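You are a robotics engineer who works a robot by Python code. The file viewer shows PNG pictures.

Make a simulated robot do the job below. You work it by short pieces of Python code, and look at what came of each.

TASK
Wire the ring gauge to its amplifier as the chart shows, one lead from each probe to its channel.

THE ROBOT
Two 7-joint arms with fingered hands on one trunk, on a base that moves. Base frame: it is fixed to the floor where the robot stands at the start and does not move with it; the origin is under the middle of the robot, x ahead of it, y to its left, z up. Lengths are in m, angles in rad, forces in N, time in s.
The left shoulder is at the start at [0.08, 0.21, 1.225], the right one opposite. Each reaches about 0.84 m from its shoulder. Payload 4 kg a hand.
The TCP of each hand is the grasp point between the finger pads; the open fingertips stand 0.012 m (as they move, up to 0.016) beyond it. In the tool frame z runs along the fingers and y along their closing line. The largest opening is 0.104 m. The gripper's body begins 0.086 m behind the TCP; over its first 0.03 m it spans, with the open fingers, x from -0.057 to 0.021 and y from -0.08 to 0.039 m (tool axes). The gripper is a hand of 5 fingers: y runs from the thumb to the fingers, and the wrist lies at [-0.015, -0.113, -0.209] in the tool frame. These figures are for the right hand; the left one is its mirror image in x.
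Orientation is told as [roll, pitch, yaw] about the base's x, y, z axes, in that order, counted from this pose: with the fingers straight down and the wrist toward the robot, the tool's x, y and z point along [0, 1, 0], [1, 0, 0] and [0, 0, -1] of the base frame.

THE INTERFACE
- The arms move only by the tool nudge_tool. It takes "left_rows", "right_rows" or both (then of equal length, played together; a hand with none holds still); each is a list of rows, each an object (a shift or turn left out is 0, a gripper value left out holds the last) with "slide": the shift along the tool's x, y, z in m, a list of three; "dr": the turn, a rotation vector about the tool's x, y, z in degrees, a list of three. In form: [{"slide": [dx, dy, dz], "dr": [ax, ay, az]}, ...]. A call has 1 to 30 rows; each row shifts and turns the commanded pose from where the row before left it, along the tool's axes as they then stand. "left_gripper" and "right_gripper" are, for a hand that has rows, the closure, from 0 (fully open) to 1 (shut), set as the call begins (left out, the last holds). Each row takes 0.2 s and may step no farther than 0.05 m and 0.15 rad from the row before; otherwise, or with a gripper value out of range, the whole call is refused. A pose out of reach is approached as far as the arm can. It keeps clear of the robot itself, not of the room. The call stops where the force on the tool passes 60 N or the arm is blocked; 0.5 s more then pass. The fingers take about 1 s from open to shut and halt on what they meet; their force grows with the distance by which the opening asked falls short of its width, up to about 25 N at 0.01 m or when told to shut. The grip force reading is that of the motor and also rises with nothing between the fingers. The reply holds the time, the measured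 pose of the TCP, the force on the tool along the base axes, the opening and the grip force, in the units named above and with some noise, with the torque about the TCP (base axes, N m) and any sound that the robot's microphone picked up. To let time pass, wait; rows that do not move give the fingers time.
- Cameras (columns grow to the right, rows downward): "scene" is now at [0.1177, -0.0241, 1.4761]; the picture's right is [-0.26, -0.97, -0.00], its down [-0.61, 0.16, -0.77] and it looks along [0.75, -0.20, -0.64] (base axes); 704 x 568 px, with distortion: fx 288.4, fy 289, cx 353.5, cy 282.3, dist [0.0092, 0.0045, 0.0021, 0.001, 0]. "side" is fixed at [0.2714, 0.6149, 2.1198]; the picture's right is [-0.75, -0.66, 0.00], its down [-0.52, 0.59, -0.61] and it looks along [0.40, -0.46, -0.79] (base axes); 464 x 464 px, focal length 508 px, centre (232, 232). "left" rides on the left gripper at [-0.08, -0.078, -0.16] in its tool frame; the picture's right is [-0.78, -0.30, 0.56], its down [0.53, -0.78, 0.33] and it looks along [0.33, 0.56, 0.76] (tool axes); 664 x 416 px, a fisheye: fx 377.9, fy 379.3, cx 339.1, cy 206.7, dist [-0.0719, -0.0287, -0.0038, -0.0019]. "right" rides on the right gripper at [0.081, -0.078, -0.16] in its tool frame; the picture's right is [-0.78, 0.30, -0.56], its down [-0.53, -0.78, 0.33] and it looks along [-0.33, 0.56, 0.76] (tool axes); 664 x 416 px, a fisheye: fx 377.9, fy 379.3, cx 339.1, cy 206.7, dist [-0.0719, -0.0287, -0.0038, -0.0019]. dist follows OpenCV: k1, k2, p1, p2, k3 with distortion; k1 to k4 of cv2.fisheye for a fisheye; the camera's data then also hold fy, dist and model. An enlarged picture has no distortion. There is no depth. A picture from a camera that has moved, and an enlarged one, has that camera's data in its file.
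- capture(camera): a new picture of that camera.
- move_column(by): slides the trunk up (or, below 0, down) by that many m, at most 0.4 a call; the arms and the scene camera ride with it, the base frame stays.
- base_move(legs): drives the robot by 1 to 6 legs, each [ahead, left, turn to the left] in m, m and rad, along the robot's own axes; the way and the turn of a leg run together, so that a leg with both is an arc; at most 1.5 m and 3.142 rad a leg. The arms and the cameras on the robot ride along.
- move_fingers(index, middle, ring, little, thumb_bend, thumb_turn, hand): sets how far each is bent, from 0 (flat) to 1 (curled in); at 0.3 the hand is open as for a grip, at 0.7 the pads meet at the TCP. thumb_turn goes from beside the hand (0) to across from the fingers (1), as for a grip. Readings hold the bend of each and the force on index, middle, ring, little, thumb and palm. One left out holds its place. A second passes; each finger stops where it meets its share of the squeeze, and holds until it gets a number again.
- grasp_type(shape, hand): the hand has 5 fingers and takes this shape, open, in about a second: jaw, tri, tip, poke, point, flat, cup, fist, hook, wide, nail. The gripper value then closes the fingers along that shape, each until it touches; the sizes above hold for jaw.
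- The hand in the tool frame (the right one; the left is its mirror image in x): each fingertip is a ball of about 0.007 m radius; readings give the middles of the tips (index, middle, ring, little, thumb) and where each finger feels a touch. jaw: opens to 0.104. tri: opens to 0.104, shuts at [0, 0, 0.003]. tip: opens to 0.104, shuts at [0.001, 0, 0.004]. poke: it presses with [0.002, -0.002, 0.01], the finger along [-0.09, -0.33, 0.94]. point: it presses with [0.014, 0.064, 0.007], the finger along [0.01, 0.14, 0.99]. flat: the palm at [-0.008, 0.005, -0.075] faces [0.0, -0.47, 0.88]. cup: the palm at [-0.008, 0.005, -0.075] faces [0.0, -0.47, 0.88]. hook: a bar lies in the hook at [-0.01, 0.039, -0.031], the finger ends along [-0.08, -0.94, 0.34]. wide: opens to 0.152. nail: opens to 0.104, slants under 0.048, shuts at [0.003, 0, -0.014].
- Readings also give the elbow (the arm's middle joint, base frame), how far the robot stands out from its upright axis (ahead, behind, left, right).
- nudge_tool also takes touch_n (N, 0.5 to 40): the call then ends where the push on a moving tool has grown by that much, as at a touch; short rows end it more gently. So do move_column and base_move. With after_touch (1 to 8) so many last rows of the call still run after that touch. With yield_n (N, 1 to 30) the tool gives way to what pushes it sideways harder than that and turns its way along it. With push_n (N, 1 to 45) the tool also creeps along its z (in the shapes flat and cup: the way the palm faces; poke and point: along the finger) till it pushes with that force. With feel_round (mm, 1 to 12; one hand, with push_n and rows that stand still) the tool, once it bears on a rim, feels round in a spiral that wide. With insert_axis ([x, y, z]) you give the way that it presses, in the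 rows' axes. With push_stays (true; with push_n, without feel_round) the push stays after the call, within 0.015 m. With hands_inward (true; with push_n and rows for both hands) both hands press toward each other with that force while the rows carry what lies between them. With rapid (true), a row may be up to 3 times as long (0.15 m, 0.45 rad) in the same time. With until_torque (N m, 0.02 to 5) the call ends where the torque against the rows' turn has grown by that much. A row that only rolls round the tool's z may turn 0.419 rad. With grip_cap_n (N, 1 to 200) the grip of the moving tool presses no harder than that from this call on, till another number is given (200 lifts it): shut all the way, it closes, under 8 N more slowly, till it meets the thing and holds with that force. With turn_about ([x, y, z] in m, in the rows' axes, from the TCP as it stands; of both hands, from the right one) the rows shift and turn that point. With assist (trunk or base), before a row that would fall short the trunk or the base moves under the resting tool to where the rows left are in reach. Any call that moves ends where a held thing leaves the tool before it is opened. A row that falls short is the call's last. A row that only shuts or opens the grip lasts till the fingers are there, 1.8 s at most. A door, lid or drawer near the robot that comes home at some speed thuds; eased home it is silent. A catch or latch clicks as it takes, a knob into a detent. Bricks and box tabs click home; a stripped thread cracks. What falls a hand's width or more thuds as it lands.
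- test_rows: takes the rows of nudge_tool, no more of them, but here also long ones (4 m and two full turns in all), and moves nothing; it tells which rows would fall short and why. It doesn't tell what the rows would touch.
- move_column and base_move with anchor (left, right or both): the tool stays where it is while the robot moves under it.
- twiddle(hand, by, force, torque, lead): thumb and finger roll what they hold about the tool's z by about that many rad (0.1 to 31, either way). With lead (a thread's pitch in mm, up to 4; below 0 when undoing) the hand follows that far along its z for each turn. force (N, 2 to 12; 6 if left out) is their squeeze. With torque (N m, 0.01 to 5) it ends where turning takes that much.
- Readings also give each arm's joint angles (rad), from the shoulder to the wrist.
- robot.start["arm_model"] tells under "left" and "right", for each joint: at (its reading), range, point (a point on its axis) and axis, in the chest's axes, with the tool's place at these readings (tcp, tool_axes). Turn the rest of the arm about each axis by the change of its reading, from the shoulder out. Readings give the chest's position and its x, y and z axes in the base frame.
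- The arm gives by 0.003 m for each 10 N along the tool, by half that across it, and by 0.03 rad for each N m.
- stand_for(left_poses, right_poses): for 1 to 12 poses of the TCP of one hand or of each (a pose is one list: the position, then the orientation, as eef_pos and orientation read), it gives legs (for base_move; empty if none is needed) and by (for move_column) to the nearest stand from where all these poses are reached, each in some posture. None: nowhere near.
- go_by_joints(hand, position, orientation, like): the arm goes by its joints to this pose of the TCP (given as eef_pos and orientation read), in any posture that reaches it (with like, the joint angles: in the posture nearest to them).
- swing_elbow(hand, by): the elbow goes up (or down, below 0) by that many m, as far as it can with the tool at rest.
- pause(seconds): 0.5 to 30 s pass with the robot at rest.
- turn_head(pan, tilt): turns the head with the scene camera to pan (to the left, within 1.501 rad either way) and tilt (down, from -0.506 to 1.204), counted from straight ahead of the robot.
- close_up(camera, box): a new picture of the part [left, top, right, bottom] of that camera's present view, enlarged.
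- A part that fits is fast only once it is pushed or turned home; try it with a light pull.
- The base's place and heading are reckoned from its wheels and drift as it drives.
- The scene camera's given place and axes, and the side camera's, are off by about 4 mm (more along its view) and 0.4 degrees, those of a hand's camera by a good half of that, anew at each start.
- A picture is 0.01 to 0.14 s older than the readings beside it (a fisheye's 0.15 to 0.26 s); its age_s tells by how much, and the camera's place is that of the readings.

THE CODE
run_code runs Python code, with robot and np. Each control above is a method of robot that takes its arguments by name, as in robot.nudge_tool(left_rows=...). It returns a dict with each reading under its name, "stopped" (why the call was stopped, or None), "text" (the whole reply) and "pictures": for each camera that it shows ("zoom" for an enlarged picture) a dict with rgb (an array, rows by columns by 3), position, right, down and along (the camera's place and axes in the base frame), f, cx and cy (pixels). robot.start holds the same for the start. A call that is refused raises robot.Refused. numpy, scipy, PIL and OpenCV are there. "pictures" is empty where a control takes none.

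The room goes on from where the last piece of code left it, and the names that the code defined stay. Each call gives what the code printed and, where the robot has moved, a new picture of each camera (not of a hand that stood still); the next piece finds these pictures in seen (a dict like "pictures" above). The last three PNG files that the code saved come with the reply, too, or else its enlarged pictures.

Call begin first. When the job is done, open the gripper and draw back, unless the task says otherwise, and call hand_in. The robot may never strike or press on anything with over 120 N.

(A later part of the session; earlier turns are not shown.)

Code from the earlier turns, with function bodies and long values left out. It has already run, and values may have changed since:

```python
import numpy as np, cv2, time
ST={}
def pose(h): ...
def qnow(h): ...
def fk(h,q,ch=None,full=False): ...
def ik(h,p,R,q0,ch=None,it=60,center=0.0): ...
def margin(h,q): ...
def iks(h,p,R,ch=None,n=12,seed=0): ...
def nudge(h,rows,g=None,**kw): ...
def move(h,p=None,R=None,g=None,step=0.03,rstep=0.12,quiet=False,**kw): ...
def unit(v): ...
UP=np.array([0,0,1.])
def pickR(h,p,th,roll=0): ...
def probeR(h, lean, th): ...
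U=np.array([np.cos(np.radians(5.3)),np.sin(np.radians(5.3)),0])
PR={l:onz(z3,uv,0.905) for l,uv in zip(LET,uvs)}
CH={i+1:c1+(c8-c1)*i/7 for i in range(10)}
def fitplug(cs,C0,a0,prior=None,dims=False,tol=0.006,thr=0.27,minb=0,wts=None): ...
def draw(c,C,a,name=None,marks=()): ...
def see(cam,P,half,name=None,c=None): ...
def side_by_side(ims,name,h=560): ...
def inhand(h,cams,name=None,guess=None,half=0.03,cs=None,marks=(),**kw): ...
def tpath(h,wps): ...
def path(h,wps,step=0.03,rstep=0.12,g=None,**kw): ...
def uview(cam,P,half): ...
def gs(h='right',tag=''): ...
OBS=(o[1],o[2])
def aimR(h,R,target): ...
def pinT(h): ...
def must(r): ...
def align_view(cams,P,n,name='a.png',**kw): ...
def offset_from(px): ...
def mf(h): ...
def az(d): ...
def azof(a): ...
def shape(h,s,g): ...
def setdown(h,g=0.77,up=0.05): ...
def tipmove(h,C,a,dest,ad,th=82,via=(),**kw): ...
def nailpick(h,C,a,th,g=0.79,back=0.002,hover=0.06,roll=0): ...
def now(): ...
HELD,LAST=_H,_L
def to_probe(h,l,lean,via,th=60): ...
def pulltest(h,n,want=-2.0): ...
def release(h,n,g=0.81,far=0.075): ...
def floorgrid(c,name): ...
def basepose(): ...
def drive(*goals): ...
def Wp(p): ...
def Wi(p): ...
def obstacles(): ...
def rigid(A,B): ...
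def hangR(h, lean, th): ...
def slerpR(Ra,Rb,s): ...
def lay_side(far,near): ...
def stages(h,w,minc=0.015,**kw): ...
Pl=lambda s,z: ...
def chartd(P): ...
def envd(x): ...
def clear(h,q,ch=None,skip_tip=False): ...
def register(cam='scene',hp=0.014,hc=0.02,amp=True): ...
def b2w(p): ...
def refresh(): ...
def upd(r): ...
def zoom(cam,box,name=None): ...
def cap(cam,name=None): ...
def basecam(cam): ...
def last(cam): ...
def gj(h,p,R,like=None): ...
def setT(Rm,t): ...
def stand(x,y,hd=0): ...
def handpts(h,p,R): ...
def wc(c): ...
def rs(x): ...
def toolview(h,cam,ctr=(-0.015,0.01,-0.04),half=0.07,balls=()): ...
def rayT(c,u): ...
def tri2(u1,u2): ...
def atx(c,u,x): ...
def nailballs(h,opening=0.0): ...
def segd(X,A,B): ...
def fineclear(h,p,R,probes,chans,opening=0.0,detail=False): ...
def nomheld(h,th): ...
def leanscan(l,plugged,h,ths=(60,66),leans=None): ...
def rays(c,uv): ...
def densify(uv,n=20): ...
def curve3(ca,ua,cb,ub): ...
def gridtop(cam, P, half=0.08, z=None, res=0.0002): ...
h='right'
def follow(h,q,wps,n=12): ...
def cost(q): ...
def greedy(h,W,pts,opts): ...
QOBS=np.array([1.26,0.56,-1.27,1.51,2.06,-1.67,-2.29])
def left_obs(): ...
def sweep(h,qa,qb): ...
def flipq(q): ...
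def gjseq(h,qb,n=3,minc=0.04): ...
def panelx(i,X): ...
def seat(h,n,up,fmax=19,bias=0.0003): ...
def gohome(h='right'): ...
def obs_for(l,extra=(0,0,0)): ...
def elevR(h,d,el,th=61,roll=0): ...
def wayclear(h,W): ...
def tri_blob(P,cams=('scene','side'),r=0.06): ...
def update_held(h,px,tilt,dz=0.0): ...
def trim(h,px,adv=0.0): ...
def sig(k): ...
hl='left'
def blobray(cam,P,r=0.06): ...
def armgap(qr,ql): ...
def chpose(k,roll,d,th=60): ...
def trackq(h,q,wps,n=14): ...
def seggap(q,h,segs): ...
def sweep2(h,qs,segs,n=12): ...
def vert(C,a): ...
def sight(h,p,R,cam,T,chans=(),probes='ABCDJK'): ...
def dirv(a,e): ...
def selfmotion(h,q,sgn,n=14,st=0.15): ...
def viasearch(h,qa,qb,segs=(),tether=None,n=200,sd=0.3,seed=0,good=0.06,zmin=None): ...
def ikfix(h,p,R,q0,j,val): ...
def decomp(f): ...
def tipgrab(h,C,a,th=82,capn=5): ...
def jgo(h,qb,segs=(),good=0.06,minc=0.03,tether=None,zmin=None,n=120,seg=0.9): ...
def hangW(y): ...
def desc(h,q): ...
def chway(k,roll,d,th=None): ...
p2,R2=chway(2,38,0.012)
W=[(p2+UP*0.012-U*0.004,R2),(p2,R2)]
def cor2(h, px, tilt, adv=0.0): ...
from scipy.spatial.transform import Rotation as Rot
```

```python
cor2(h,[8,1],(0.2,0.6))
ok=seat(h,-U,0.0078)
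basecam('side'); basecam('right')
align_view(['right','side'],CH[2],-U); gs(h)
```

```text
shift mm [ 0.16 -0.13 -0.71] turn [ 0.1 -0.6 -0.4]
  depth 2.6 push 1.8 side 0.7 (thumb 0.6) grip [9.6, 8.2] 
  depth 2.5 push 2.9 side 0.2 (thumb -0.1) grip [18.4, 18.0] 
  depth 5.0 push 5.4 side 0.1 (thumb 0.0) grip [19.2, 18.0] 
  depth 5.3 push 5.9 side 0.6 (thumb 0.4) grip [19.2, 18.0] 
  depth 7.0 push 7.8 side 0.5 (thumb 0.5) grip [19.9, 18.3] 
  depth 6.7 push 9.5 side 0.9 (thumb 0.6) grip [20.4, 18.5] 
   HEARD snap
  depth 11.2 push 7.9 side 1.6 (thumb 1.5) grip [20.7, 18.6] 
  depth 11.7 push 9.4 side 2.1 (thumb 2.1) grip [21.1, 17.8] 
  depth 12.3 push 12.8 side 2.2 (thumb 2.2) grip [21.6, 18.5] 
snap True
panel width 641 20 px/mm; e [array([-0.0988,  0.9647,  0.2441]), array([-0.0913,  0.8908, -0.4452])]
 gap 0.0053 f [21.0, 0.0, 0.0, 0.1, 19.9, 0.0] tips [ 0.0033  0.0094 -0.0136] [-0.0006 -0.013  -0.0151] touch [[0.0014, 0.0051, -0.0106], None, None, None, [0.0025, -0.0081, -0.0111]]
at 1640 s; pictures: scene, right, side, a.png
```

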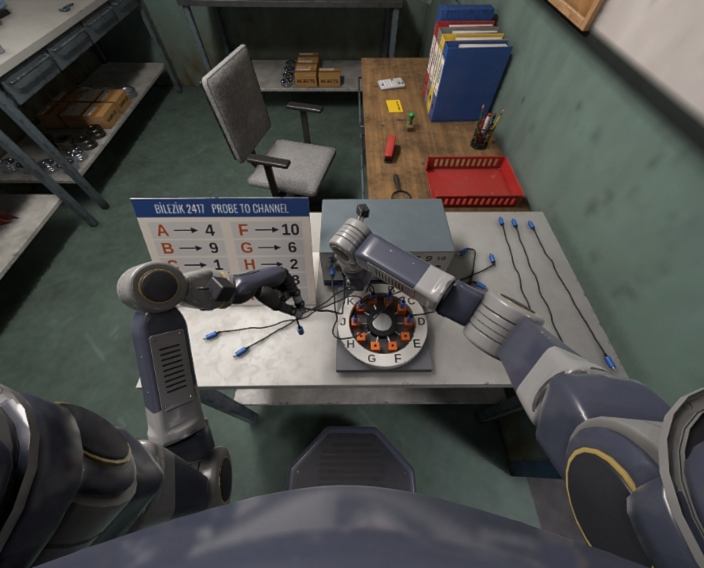

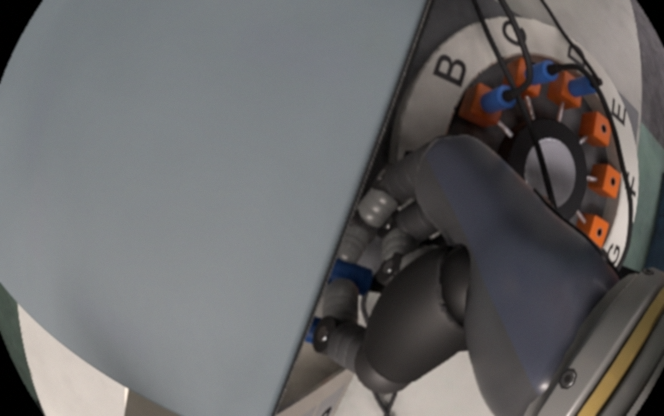

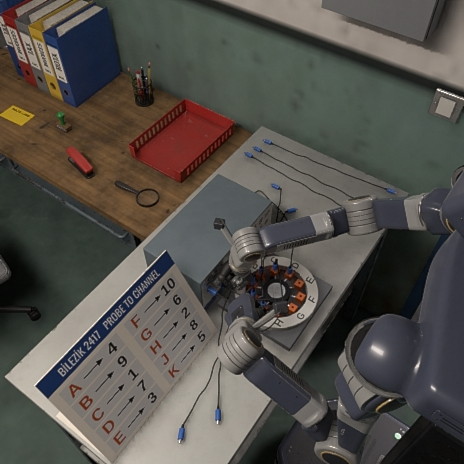

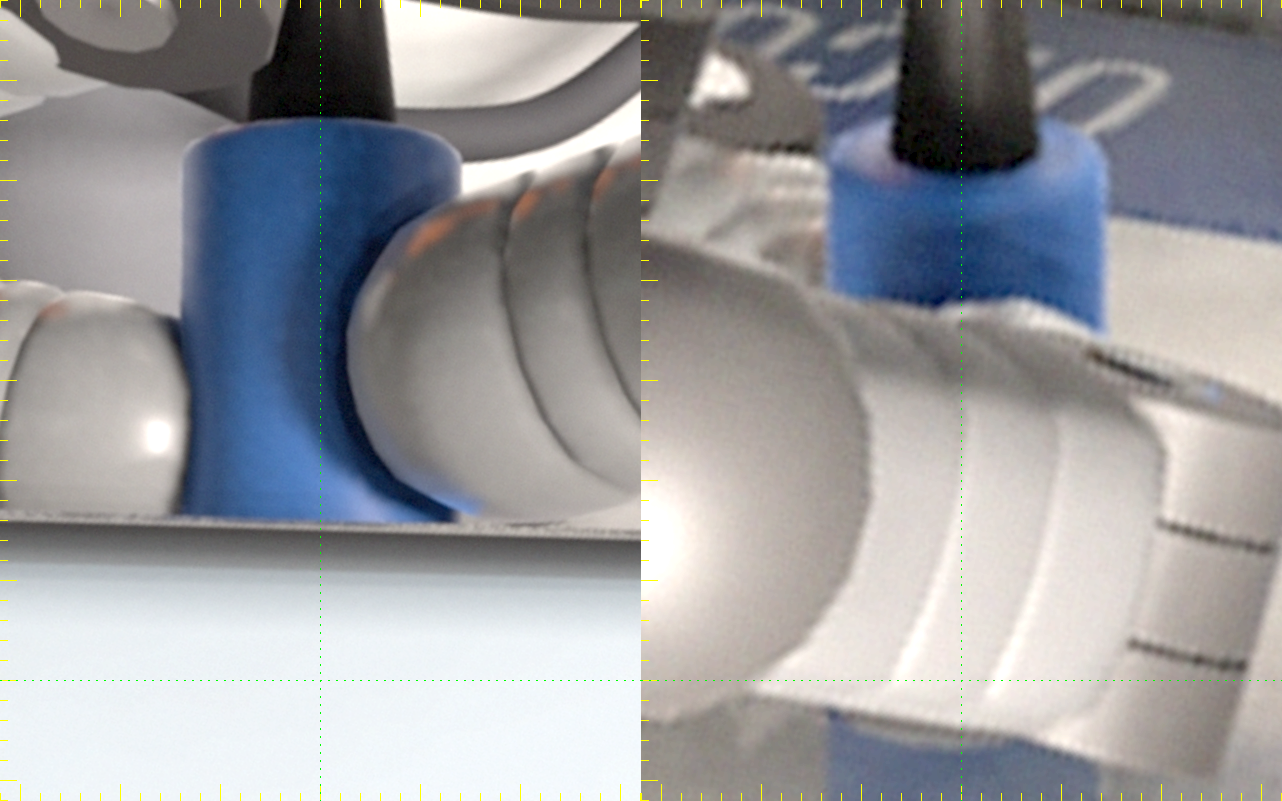

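```python
def chrelease(plugged,probes):
    pulltest(h,-U)
    nudge(h,[{}]*3,g=0.81)
    p,R=pose(h); z=R[:,2]
    W=[(p-z*0.014+UP*0.002,R),(p-z*0.04+UP*0.015,R),(p-z*0.07+UP*0.05-U*0.01,R)]
    print(tpath(h,W),[fineclear(h,*w,probes,plugged,0.02) for w in W])
    must(path(h,W,step=0.006,touch_n=2.5))
chrelease([1,2],'ABCDJK')
basecam('side'); basecam('scene'); basecam('left')
side_by_side([uview(c,np.array([0.70,0.06,0.98]),0.15) for c in ('side','scene','left')],'v.png')
```

```text
pull -2.1 N after 2.6 mm
every row is in reach [(0.0109, 'amp', 0), (0.0199, 'amp', 0), (0.0449, 'amp', 0)]
right at [0.7547 0.038  1.037 ] err mm 1.3 F [ 0.36 -0.67 -0.1 ] gap 0.0205 q [ 0.27  0.88 -1.17  1.54  0.61 -1.74  2.78] stop: None
at 1653 s; pictures: scene, right, side, v.png
```

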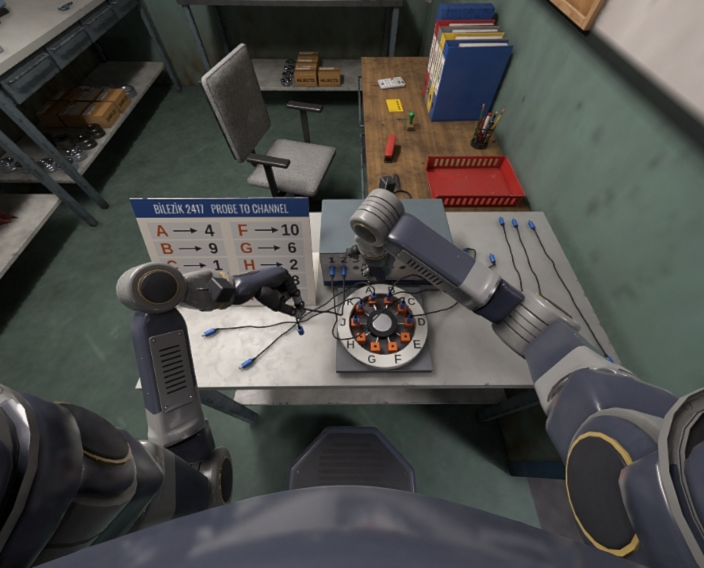

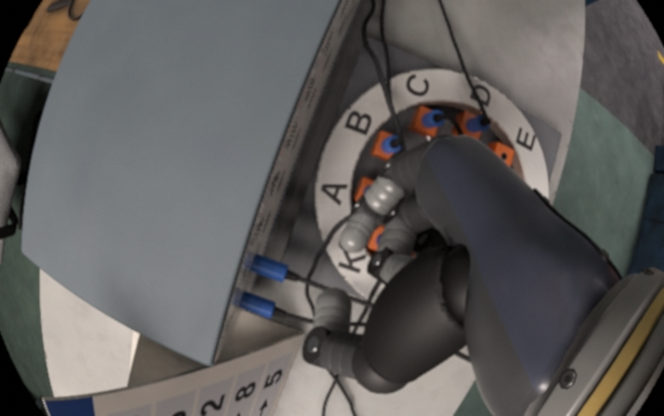

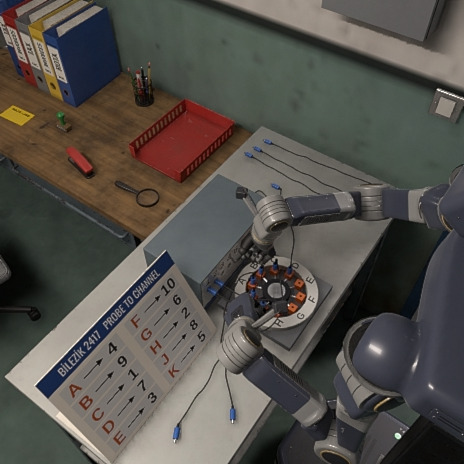

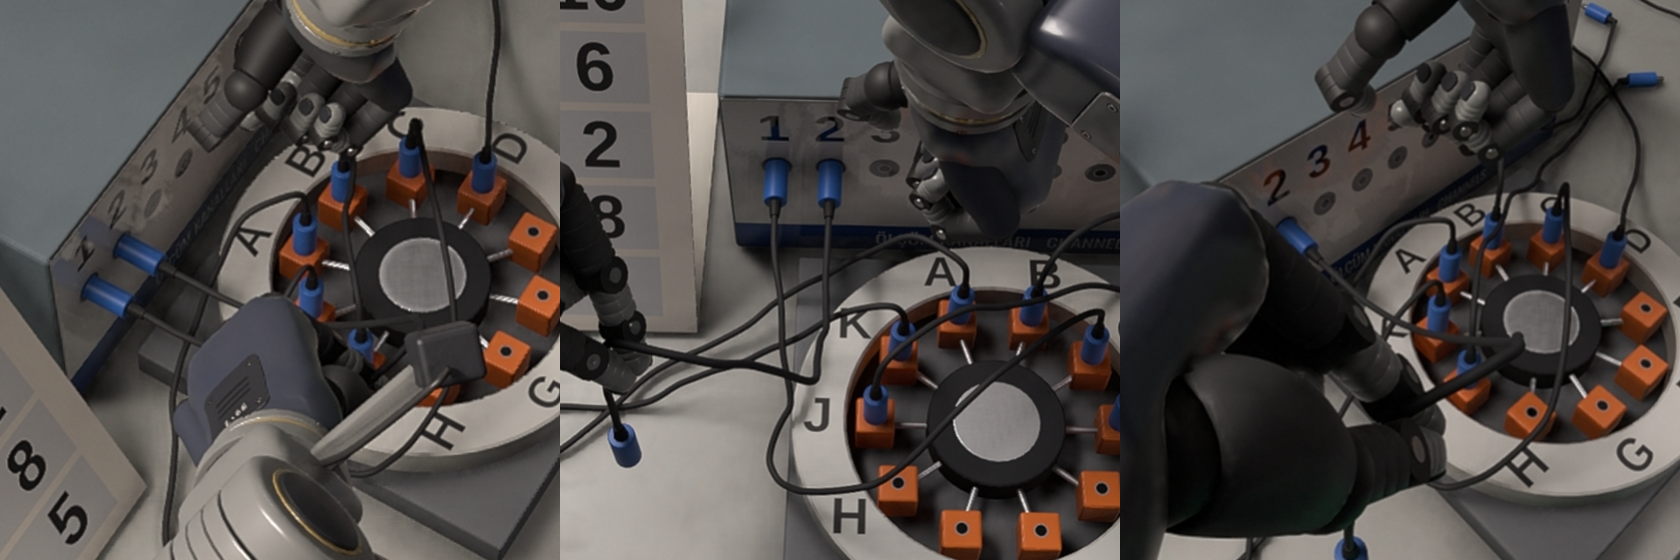

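```python
p,R=pose(h)
must(path(h,[(np.array([0.76,-0.16,1.12]),pickR(h,az(25),70,45))],step=0.025))
r=robot.base_move(legs=[[-0.07,0,0]],anchor='left',touch_n=4); upd(r); print(r['stopped'], basepose(), pose(hl)[0], qnow(hl))
register()
Xc=tri_blob((0.603,0.157,0.955),cams=('scene','left'))
```

```text
right at [ 0.759  -0.1602  1.121 ] err mm 1.5 F [-0.09 -0.11 -0.1 ] gap 0.0205 q [ 0.92  0.95 -1.02  1.7   1.01 -1.79  1.9 ] stop: None
None [0.1736 0.0032 0.086 ] [0.5859 0.1372 1.0901] [ 0.806  0.36  -0.726  1.894  0.991 -1.609  0.054]
resid mm [0.3 0.3 0.2 0.2 0.2 0.1 0.  0.1 0.2 0.2 0.3 0.2]
resid mm [0.3 0.3 0.2 0.2 0.2 0.1 0.  0.1 0.2 0.2 0.3 0.2]
re-registered: yaw -0.01 ring shift mm [ 1.4 -0.3  0. ]
blob [0.5993 0.1571 0.9587] miss mm [np.float64(0.5), np.float64(0.5)]
at 1660 s; pictures: scene, right, side, 2300_zoom.png, 2303_zoom.png, 2306_zoom.png
```

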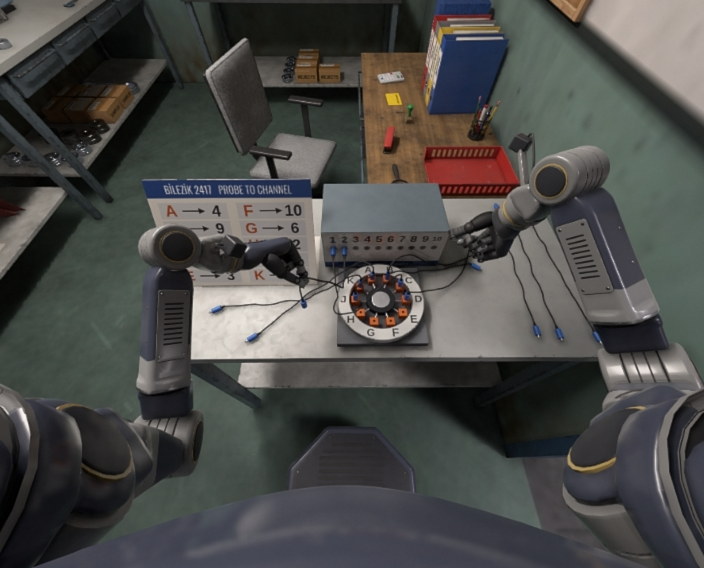

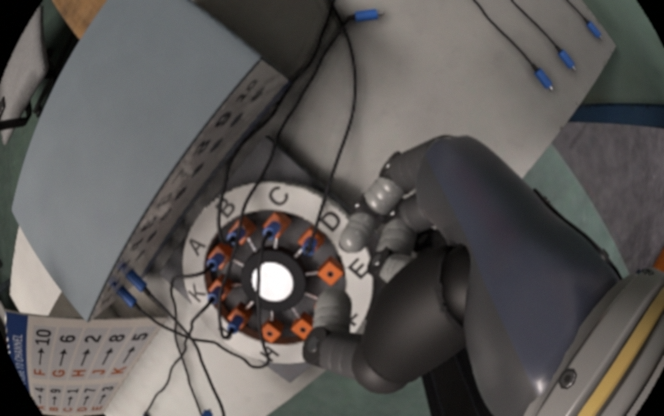

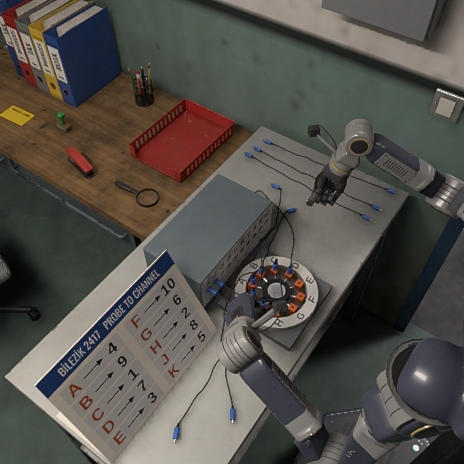

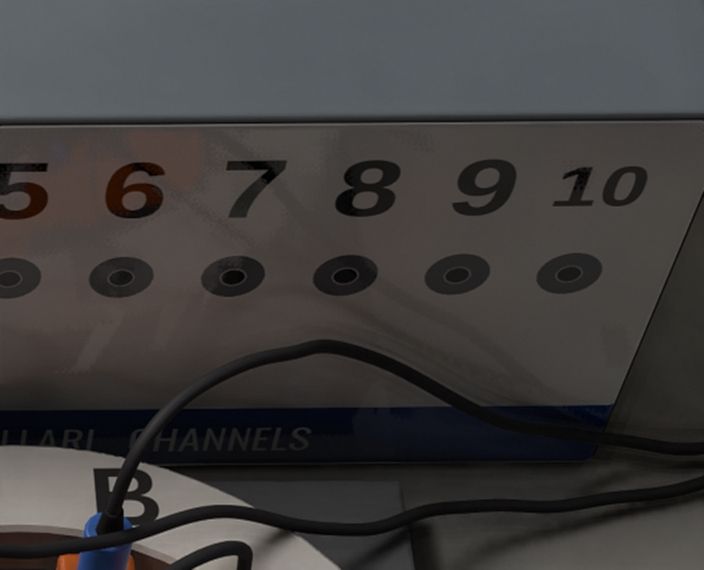

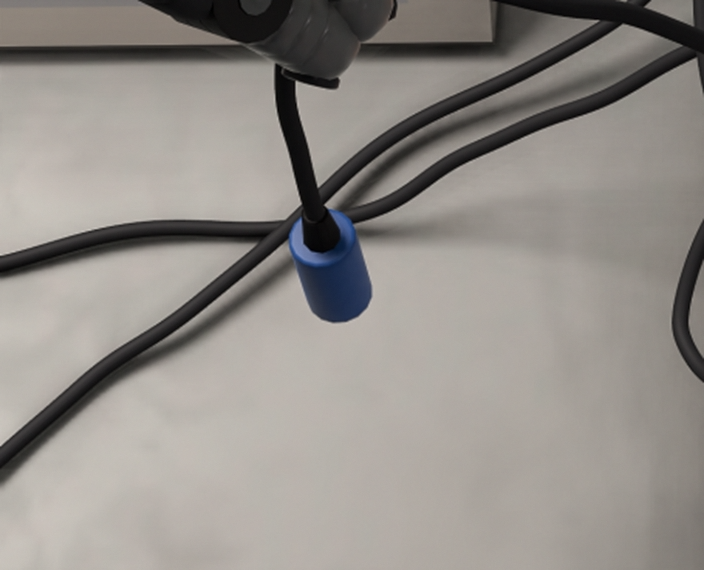

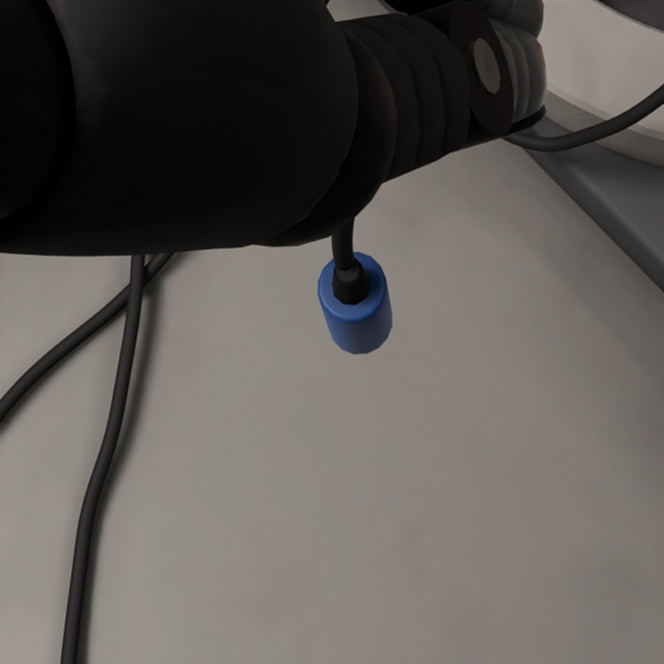

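```python
HELD[h]=(np.array([0.004,-0.002,-0.011]),unit(np.array([np.sin(np.radians(65)),0,np.cos(np.radians(65))])))
def prway(l,lean,d):
    at=HELD[h][1]; R=aimR(h,probeR(h,lean,np.degrees(np.arctan2(at[0],at[2]))),-UP); return PR[l]+UP*d-R@pinT(h),R
for lean in range(150,260,15): print(lean,fineclear(h,*prway('H',lean,-0.0093),'ABCDJK',[1,2],0.0,True)[:3],fineclear(h,*prway('H',lean,-0.0093),'ABCDJK',[1,2],0.02))
Xc=np.array([0.598,0.157,0.962])
Rg=probeR(h,195,66); pg=Xc-Rg@np.array([0.0055,-0.0006,-0.014]); ppre=pg-Rg[:,2]*0.09-UP*0.02
segs=[(CH[2]-U*0.04,np.array([0.63,0.06,1.05])),(np.array([0.63,0.06,1.05]),pose(hl)[0]),(pose(hl)[0],Xc)]
W2=[(pg,Rg),prway('H',195,0.05),prway('H',195,-0.012)]
for s in iks(h,ppre,Rg,n=40):
    if margin(h,s)<0.12: continue
    o_,mm=trackq(h,s,W2); print(np.round(s,2),np.round(fk(h,s,full=True)[2][3],2),armgap(s,qnow(hl)),None if o_ is None else o_[-1],mm)
```

```text
150 [(0.0054, 'ring', 0), (0.0155, 'J', 0), (0.0273, 'table', 5)] (0.0054, 'ring', 0)
165 [(0.0054, 'ring', 0), (0.0231, 'J', 0), (0.0273, 'table', 5)] (0.0054, 'ring', 0)
180 [(0.0054, 'ring', 0), (0.0273, 'table', 5), (0.0291, 'J', 0)] (0.0054, 'ring', 0)
195 [(0.0054, 'ring', 0), (0.0273, 'table', 5), (0.0328, 'J', 0)] (0.0054, 'ring', 0)
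210 [(0.0054, 'ring', 0), (0.0273, 'table', 5), (0.033, 'J', 4)] (0.0054, 'ring', 0)
225 [(0.0054, 'ring', 0), (0.0273, 'table', 5), (0.0306, 'J', 4)] (0.0054, 'ring', 0)
240 [(0.0054, 'ring', 0), (0.0271, 'J', 4), (0.0273, 'table', 5)] (0.0054, 'ring', 0)
255 [(-0.0014, 'ring', 5), (0.021, 'J', 4), (0.0273, 'table', 5)] (-0.0014, 'ring', 5)
[ 0.01 -0.31 -0.68  1.73  0.45 -0.32 -1.99] [ 0.16 -0.22  1.08] 0.099 [-0.5  -0.16  0.24  1.45  1.4  -0.59 -2.85] 0.15
[-0.39 -0.24 -0.41  1.73  0.16 -0.28 -1.58] [ 0.19 -0.25  1.08] 0.099 [-0.77 -0.18  0.45  1.45  1.45 -0.55 -2.84] 0.16
[-0.74 -0.22 -0.14  1.73 -0.06 -0.27 -1.27] [ 0.21 -0.26  1.07] 0.099 [-0.87 -0.19  0.53  1.45  1.47 -0.53 -2.84] 0.17
[-1.04 -0.22  0.1   1.73 -0.24 -0.28 -1.04] [ 0.23 -0.27  1.07] 0.099 [-0.89 -0.19  0.54  1.45  1.47 -0.52 -2.84] 0.17
[ 0.56 -0.55 -0.91  1.73 -2.36  0.52  0.48] [ 0.11 -0.14  1.11] 0.099 [ 0.4  -0.18 -0.48  1.45 -1.87  0.74  0.23] 0.49
[ 0.71  0.58 -2.23  1.73 -0.82 -0.63  0.14] [ 0.4  -0.31  1.12] 0.099 [ 1.31  0.52 -2.19  1.45 -0.61  0.11 -0.27] 0.36
[ 0.3   0.92 -2.3   1.73  2.39  0.95 -2.56] [ 0.51 -0.27  1.19] 0.099 [ 1.07  0.69 -2.25  1.45  1.15  0.19 -1.79] 0.24
[ 1.13  0.36 -2.36  1.73  2.43  0.43  2.87] [ 0.31 -0.31  1.09] 0.099 [ 1.3   0.52 -2.2   1.45  2.61 -0.11  2.8 ] 0.11
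at 1660 s; pictures: none, as the robot has not moved
```

```python
Rg=probeR(h,208,66); pg=Xc-Rg@np.array([0.0055,-0.0006,-0.014]); ppre=pg-Rg[:,2]*0.075-UP*0.012
Pv=np.array([0.51,0.06,0.99])
qb,e=ik(h,Pv,Rg,np.array([-0.41,-0.45,0.08,1.97,-2.07,0.8,0.69])); print(qb,e,trackq(h,qb,[(ppre,Rg),(pg,Rg),prway('H',208,0.05),prway('H',208,-0.012)]))
jgo(h,qb,segs,good=0.05)
shape(h,'nail',0.74)
must(path(h,[(ppre,Rg)],step=0.015))
def airfit(X0,cams=('right','scene'),w=(1,0.6),name='v.png'):
    for c_ in cams: basecam(c_)
    cs=[see(c_,X0,0.035) for c_ in cams]
    o=fitplug(cs,X0,-UP,thr=0.2,prior=vert,wts=list(w)); print(o)
    side_by_side([draw(c_,o[0],o[1]) for c_ in cs],name); return o[0].copy()
upd(robot.pause(seconds=1))
Xc=tri_blob(Xc,cams=('right','scene'),r=0.04)
Xc=airfit(Xc)
```

```text
[-0.4474 -0.4511  0.0183  1.9145 -1.9568  0.6864  0.5066] 8.837671598266508e-05 ([array([-0.51, -0.18, -0.09,  1.71, -2.15,  0.57,  0.73]), array([-0.49,  0.04, -0.08,  1.46, -2.07,  0.58,  0.66]), array([-0.28, -0.07,  0.2 ,  1.59, -1.93,  1.04,  0.42]), array([-0.34, -0.06,  0.25,  1.37, -1.8 ,  0.98,  0.19])], 0.66)
via [ 0.24  0.25 -0.5   1.8  -0.47 -0.55  1.2 ] 0.050 [((0.135, 'amp', 0), np.float64(0.183), 0.19), ((0.092, 'ring', 0), np.float64(0.079), 0.024)]
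right gj [ 0.7991 -0.0909  1.1644] q [ 0.88  1.   -1.37  1.77  0.42 -1.03  2.04] elbow [ 0.426 -0.394  1.196] stop None
right gj [ 0.7948 -0.0589  1.1931] q [ 0.81  1.09 -1.78  1.82 -0.54 -1.07  2.3 ] elbow [ 0.459 -0.392  1.227] stop None
right gj [0.696  0.0194 1.1542] q [ 0.69  1.16 -2.2   1.87 -1.07 -1.2   1.77] elbow [ 0.487 -0.374  1.249] stop None
right gj [0.5121 0.0601 0.9889] q [-0.44 -0.46  0.01  1.92 -1.95  0.68  0.5 ] elbow [ 0.139 -0.274  1.1  ] stop None
right at [0.5503 0.1328 0.9805] err mm 0.8 F [ 0.25  0.62 -0.2 ] gap 0.0272 q [-0.46 -0.19 -0.14  1.73 -2.18  0.57  0.75] stop: None
blob [0.5969 0.1574 0.9635] miss mm [np.float64(0.7), np.float64(0.7)]
(array([0.5993, 0.1591, 0.9638]), array([ 0.    , -0.0002, -1.    ]), [(161, 0.96), (170, 0.13)])
at 1673 s; pictures: scene, right, side, v.png
```

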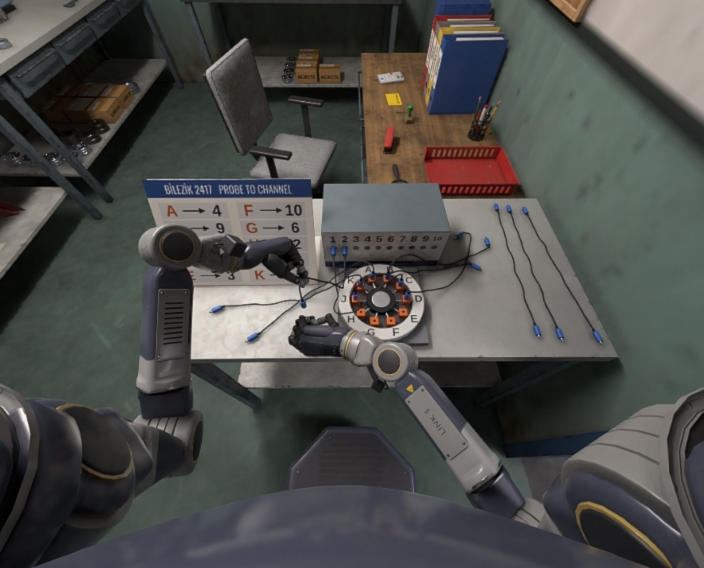

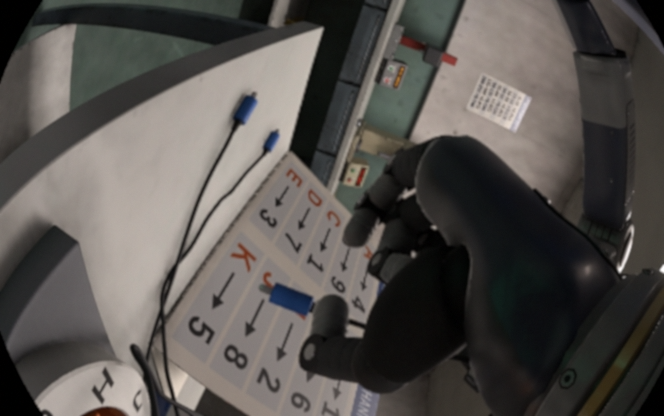

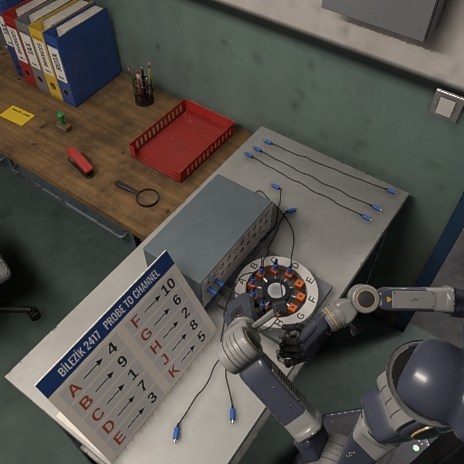

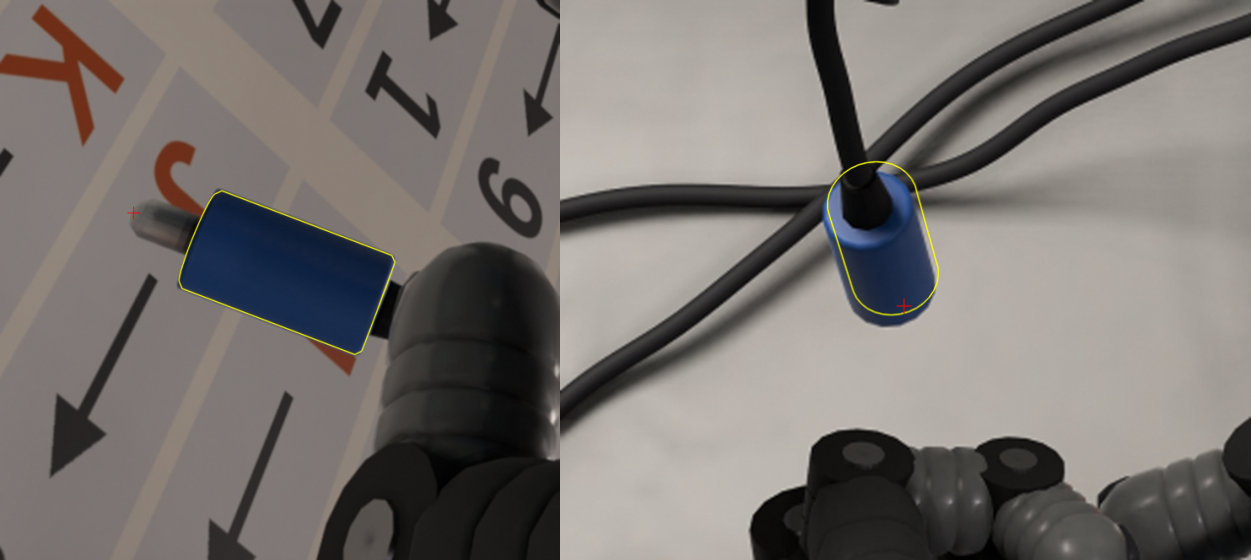

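```python
Xc=np.array([0.5982,0.1584,0.9636])
def airin(Xc,Rg,ct=(0.0052,-0.0006,-0.014)):
    pg=Xc-Rg@np.array(ct)
    move(h,pg-Rg[:,2]*0.02,Rg,step=0.008,quiet=True); move(h,pg,Rg,step=0.004,quiet=True); move(h,pg,Rg,step=0.003)
    upd(robot.pause(seconds=1.5))
    basecam('right'); p,R=pose(h); c=see('right',Xc,0.035)
    o=fitplug([c],Xc,-UP,thr=0.2,prior=vert,tol=0.008); print(o, 'tool',R.T@(o[0]-p),'Xc tool',R.T@(Xc-p))
    side_by_side([draw(c,Xc,-UP),draw(c,o[0],o[1])],'v.png')
airin(Xc,Rg)
```

```text
right at [0.6115 0.165  0.9627] err mm 1.0 deg 0.4 F [-0.16 -0.42 -0.7 ] stop: None
(array([0.6013, 0.1612, 0.9646]), array([ 0.,  0., -1.]), [(163, 0.88)]) tool [ 0.0026  0.0013 -0.0106] Xc tool [ 0.0052  0.0002 -0.0139]
at 1678 s; pictures: scene, right, side, v.png
```

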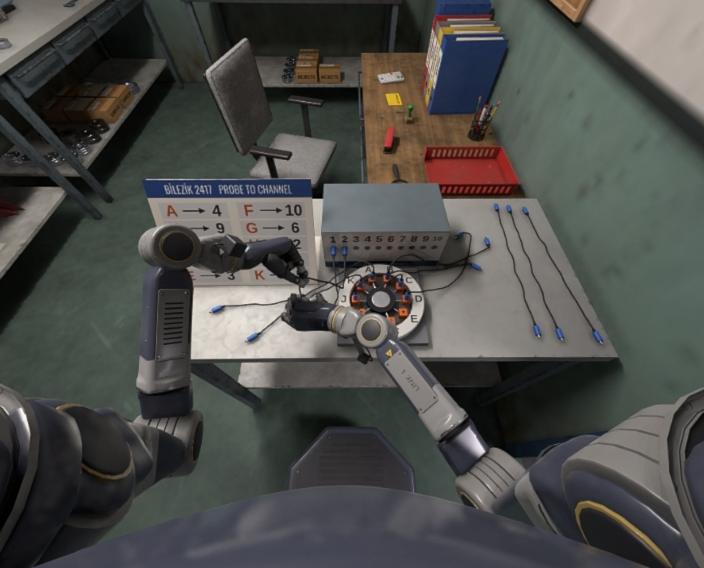

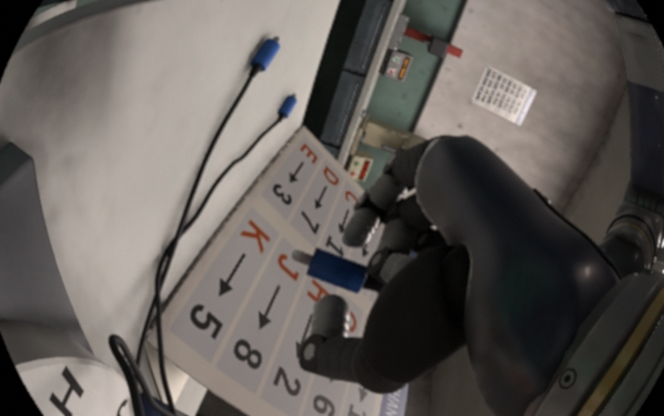

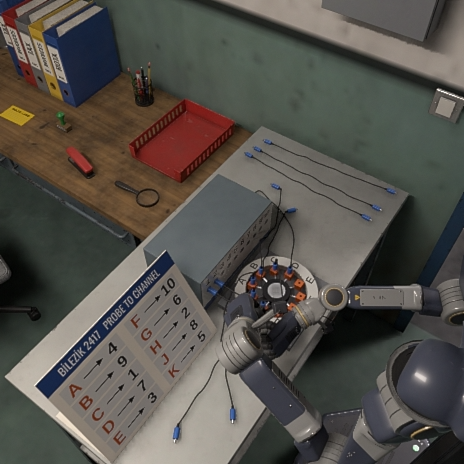

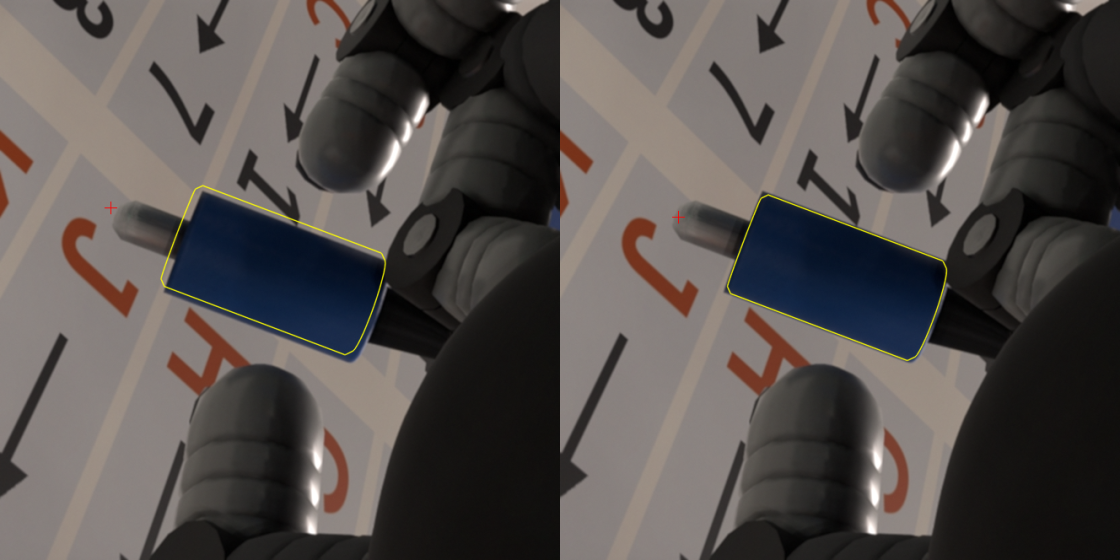

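```python
def airclose(th=66):
    nudge(h,[{}]*6,g=1.0,grip_cap_n=5); gs(h,'shut')
    nudge(h,[{}]*4,g=1.0,grip_cap_n=12); gs(h,'12')
    HELD[h]=nomheld(h,th); basecam('right'); inhand(h,['right'],'v.png')
nudge(h,[{'slide':[-0.0015,0,0.0002]},{},{}])
airclose()
```

```text
shut gap 0.0077 f [6.0, 0.0, 0.0, 0.0, 6.0, 0.0] tips [ 0.0039  0.0102 -0.0125] [ 0.0031 -0.0138 -0.0151] touch [[0.0044, 0.0058, -0.0127], None, None, None, [0.003, -0.0078, -0.0152]] 
12 gap 0.0067 f [11.2, 0.0, 0.0, 0.0, 11.2, 0.1] tips [ 0.0056  0.0098 -0.0119] [ 0.0035 -0.0131 -0.015 ] touch [[0.0043, 0.0051, -0.0144], None, None, None, [0.0026, -0.0075, -0.0144]] 
in hand [ 0.0066 -0.001  -0.0132] [ 0.9085 -0.097   0.4064] theta 65.9 [(99, 0.61)] offs mm [array([0., 0., 0.])]
at 1682 s; pictures: scene, right, side, v.png
```

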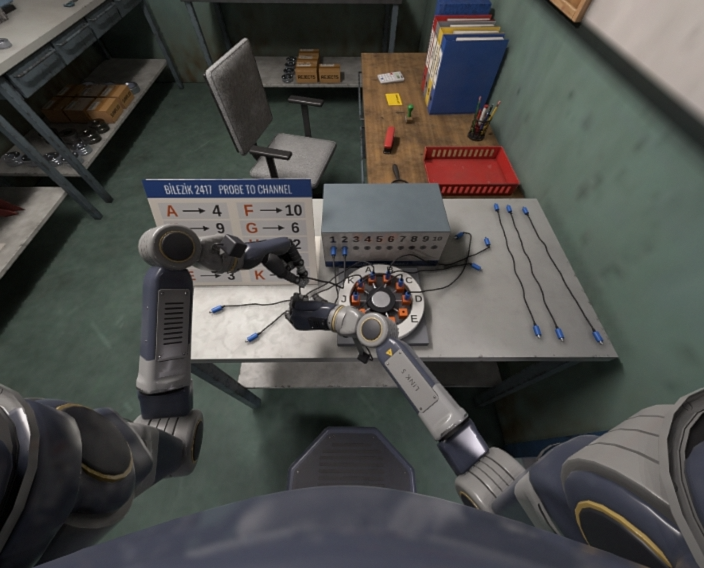

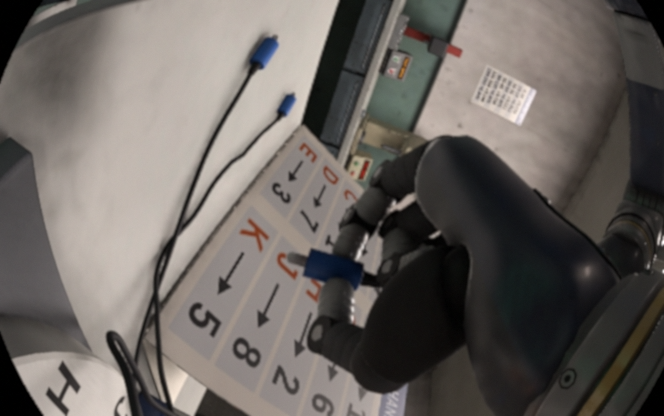

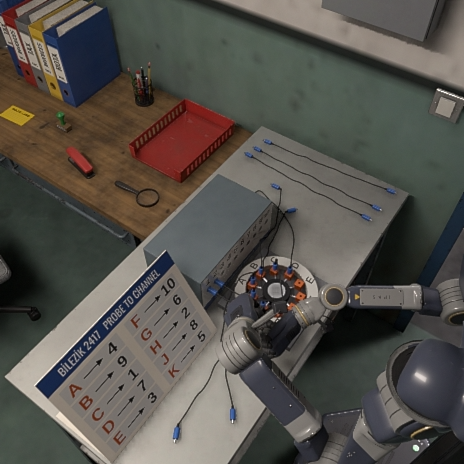

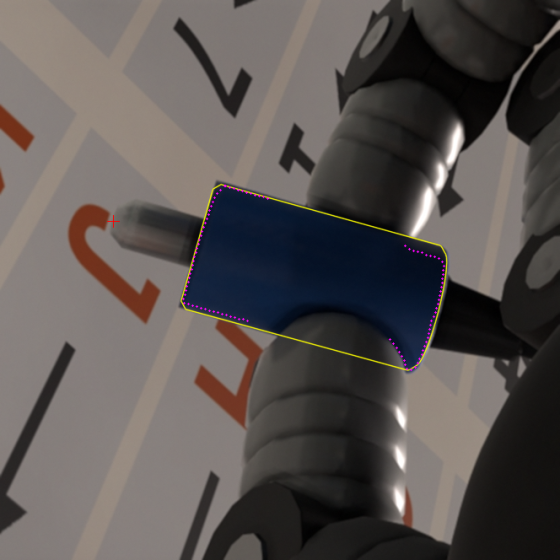

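```python
p,R=pose(h); pl,Rl_=pose(hl)
must(path(hl,[(pl+np.array([0.045,0.012,-0.025]),Rl_)],step=0.008,touch_n=3))
must(path(h,[(p+np.array([-0.025,-0.06,0.0]),R)],step=0.008,touch_n=3))
print(armgap(qnow(h),qnow(hl)))
nudge(hl,[{}]*4,g=0.5)
pl,Rl_=pose(hl)
must(path(hl,[(pl-Rl_[:,2]*0.06+np.array([-0.01,0.03,0]),Rl_),(np.array([0.57,0.30,1.13]),Rl_)],step=0.02))
decomp(obs_for); decomp(left_obs); print(OBS,QOBS)
basecam('side'); basecam('scene')
side_by_side([uview(c,np.array([0.66,0.06,0.96]),0.14) for c in ('side','scene')],'v.png')
```

```text
left at [0.6315 0.1501 1.0664] err mm 1.4 F [-0.88 -0.28 -0.2 ] gap 0.0 q [ 0.74  0.45 -0.71  1.68  1.02 -1.5  -0.03] stop: None
right at [0.5901 0.1108 0.9649] err mm 5.6 F [1.19 1.31 2.2 ] gap 0.0067 q [-0.38 -0.13 -0.06  1.63 -2.02  0.68  0.56] stop: stopped in row 9 (right hand): the force on the tool changed by as much as was asked; the commanded pose now lies on the row's line, as far along as the tool got
Traceback (most recent call last):
  File "code289", line 3, in <module>
    must(path(h,[(p+np.array([-0.025,-0.06,0.0]),R)],step=0.008,touch_n=3))
    ~~~~^^^^^^^^^^^^^^^^^^^^^^^^^^^^^^^^^^^^^^^^^^^^^^^^^^^^^^^^^^^^^^^^^^^
Stop: stopped in row 9 (right hand): the force on the tool changed by as much as was asked; the commanded pose now lies on the row's line, as far along as the tool got
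at 1688 s; pictures: scene, right, left, side
```

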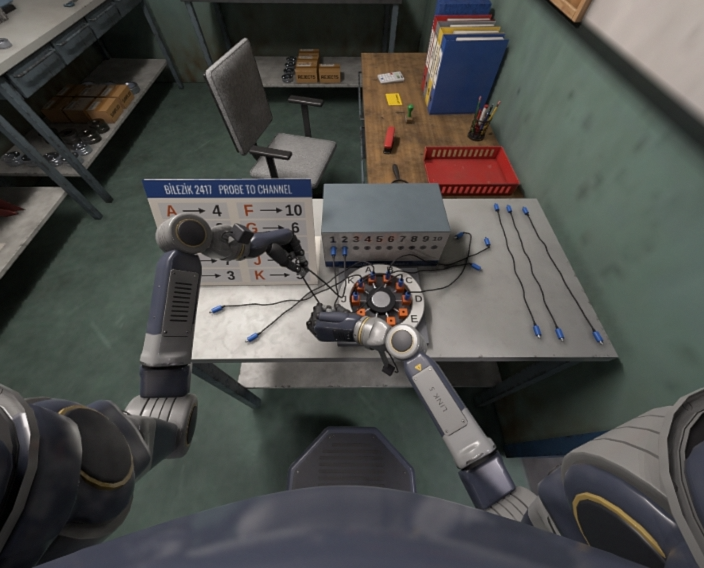

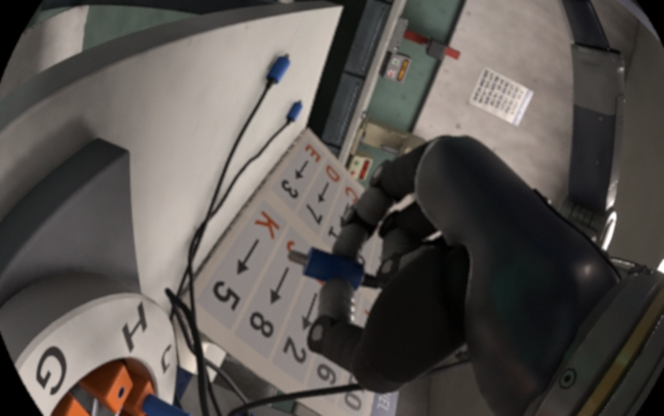

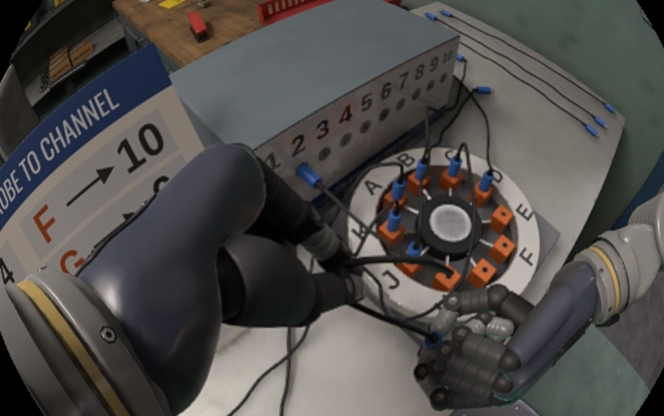

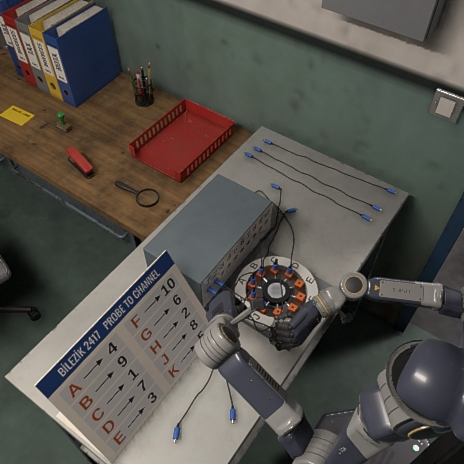

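```python
nudge(hl,[{}]*4,g=0.5)
pl,Rl_=pose(hl)
must(path(hl,[(pl-Rl_[:,2]*0.06+np.array([-0.01,0.03,0]),Rl_),(np.array([0.57,0.30,1.13]),Rl_)],step=0.02))
gs(h); basecam('right'); inhand(h,['right'],'w.png')
decomp(obs_for); decomp(left_obs); print(OBS,QOBS)
basecam('side'); basecam('scene')
side_by_side([uview(c,np.array([0.66,0.06,0.96]),0.14) for c in ('side','scene')],'v.png')
```

```text
left at [0.5704 0.3008 1.13  ] err mm 0.9 F [-0.11  0.09 -0.1 ] gap 0.052 q [ 1.09  0.63 -0.6   1.67  1.3  -1.86 -0.16] stop: None
 gap 0.0064 f [12.7, 0.0, 0.0, 0.0, 12.6, 0.0] tips [ 0.0022  0.0095 -0.0139] [ 0.0026 -0.0134 -0.0151] touch [[0.0028, 0.0043, -0.0129], None, None, None, [0.0033, -0.0077, -0.0154]] 
in hand [ 0.0055 -0.0013 -0.0125] [0.9188 0.0052 0.3947] theta 66.8 [(99, 0.8)] offs mm [array([0., 0., 0.])]
obs_for 
 OBS 0 binary_subscr PR l binary_subscr PR 'D' binary_subscr - + np array extra call + return_value
left_obs 
 must gjs 'left' OBS 0 binary_subscr np array build_list (-0.04, 0.08, 0.03) list_extend call + OBS 1 binary_subscr QOBS call call must path 'left' OBS 0 binary_subscr OBS 1 binary_subscr build_tuple build_list 0.03 ('step',) call_kw call return_const:None
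(array([0.6646, 0.0748, 1.0757]), array([[ 0.6762, -0.6085,  0.4154],
       [-0.0657, -0.6113, -0.7887],
       [ 0.7338,  0.506 , -0.4533]])) [ 1.26  0.56 -1.27  1.51  2.06 -1.67 -2.29]
at 1693 s; pictures: scene, left, side, w.png, v.png
```

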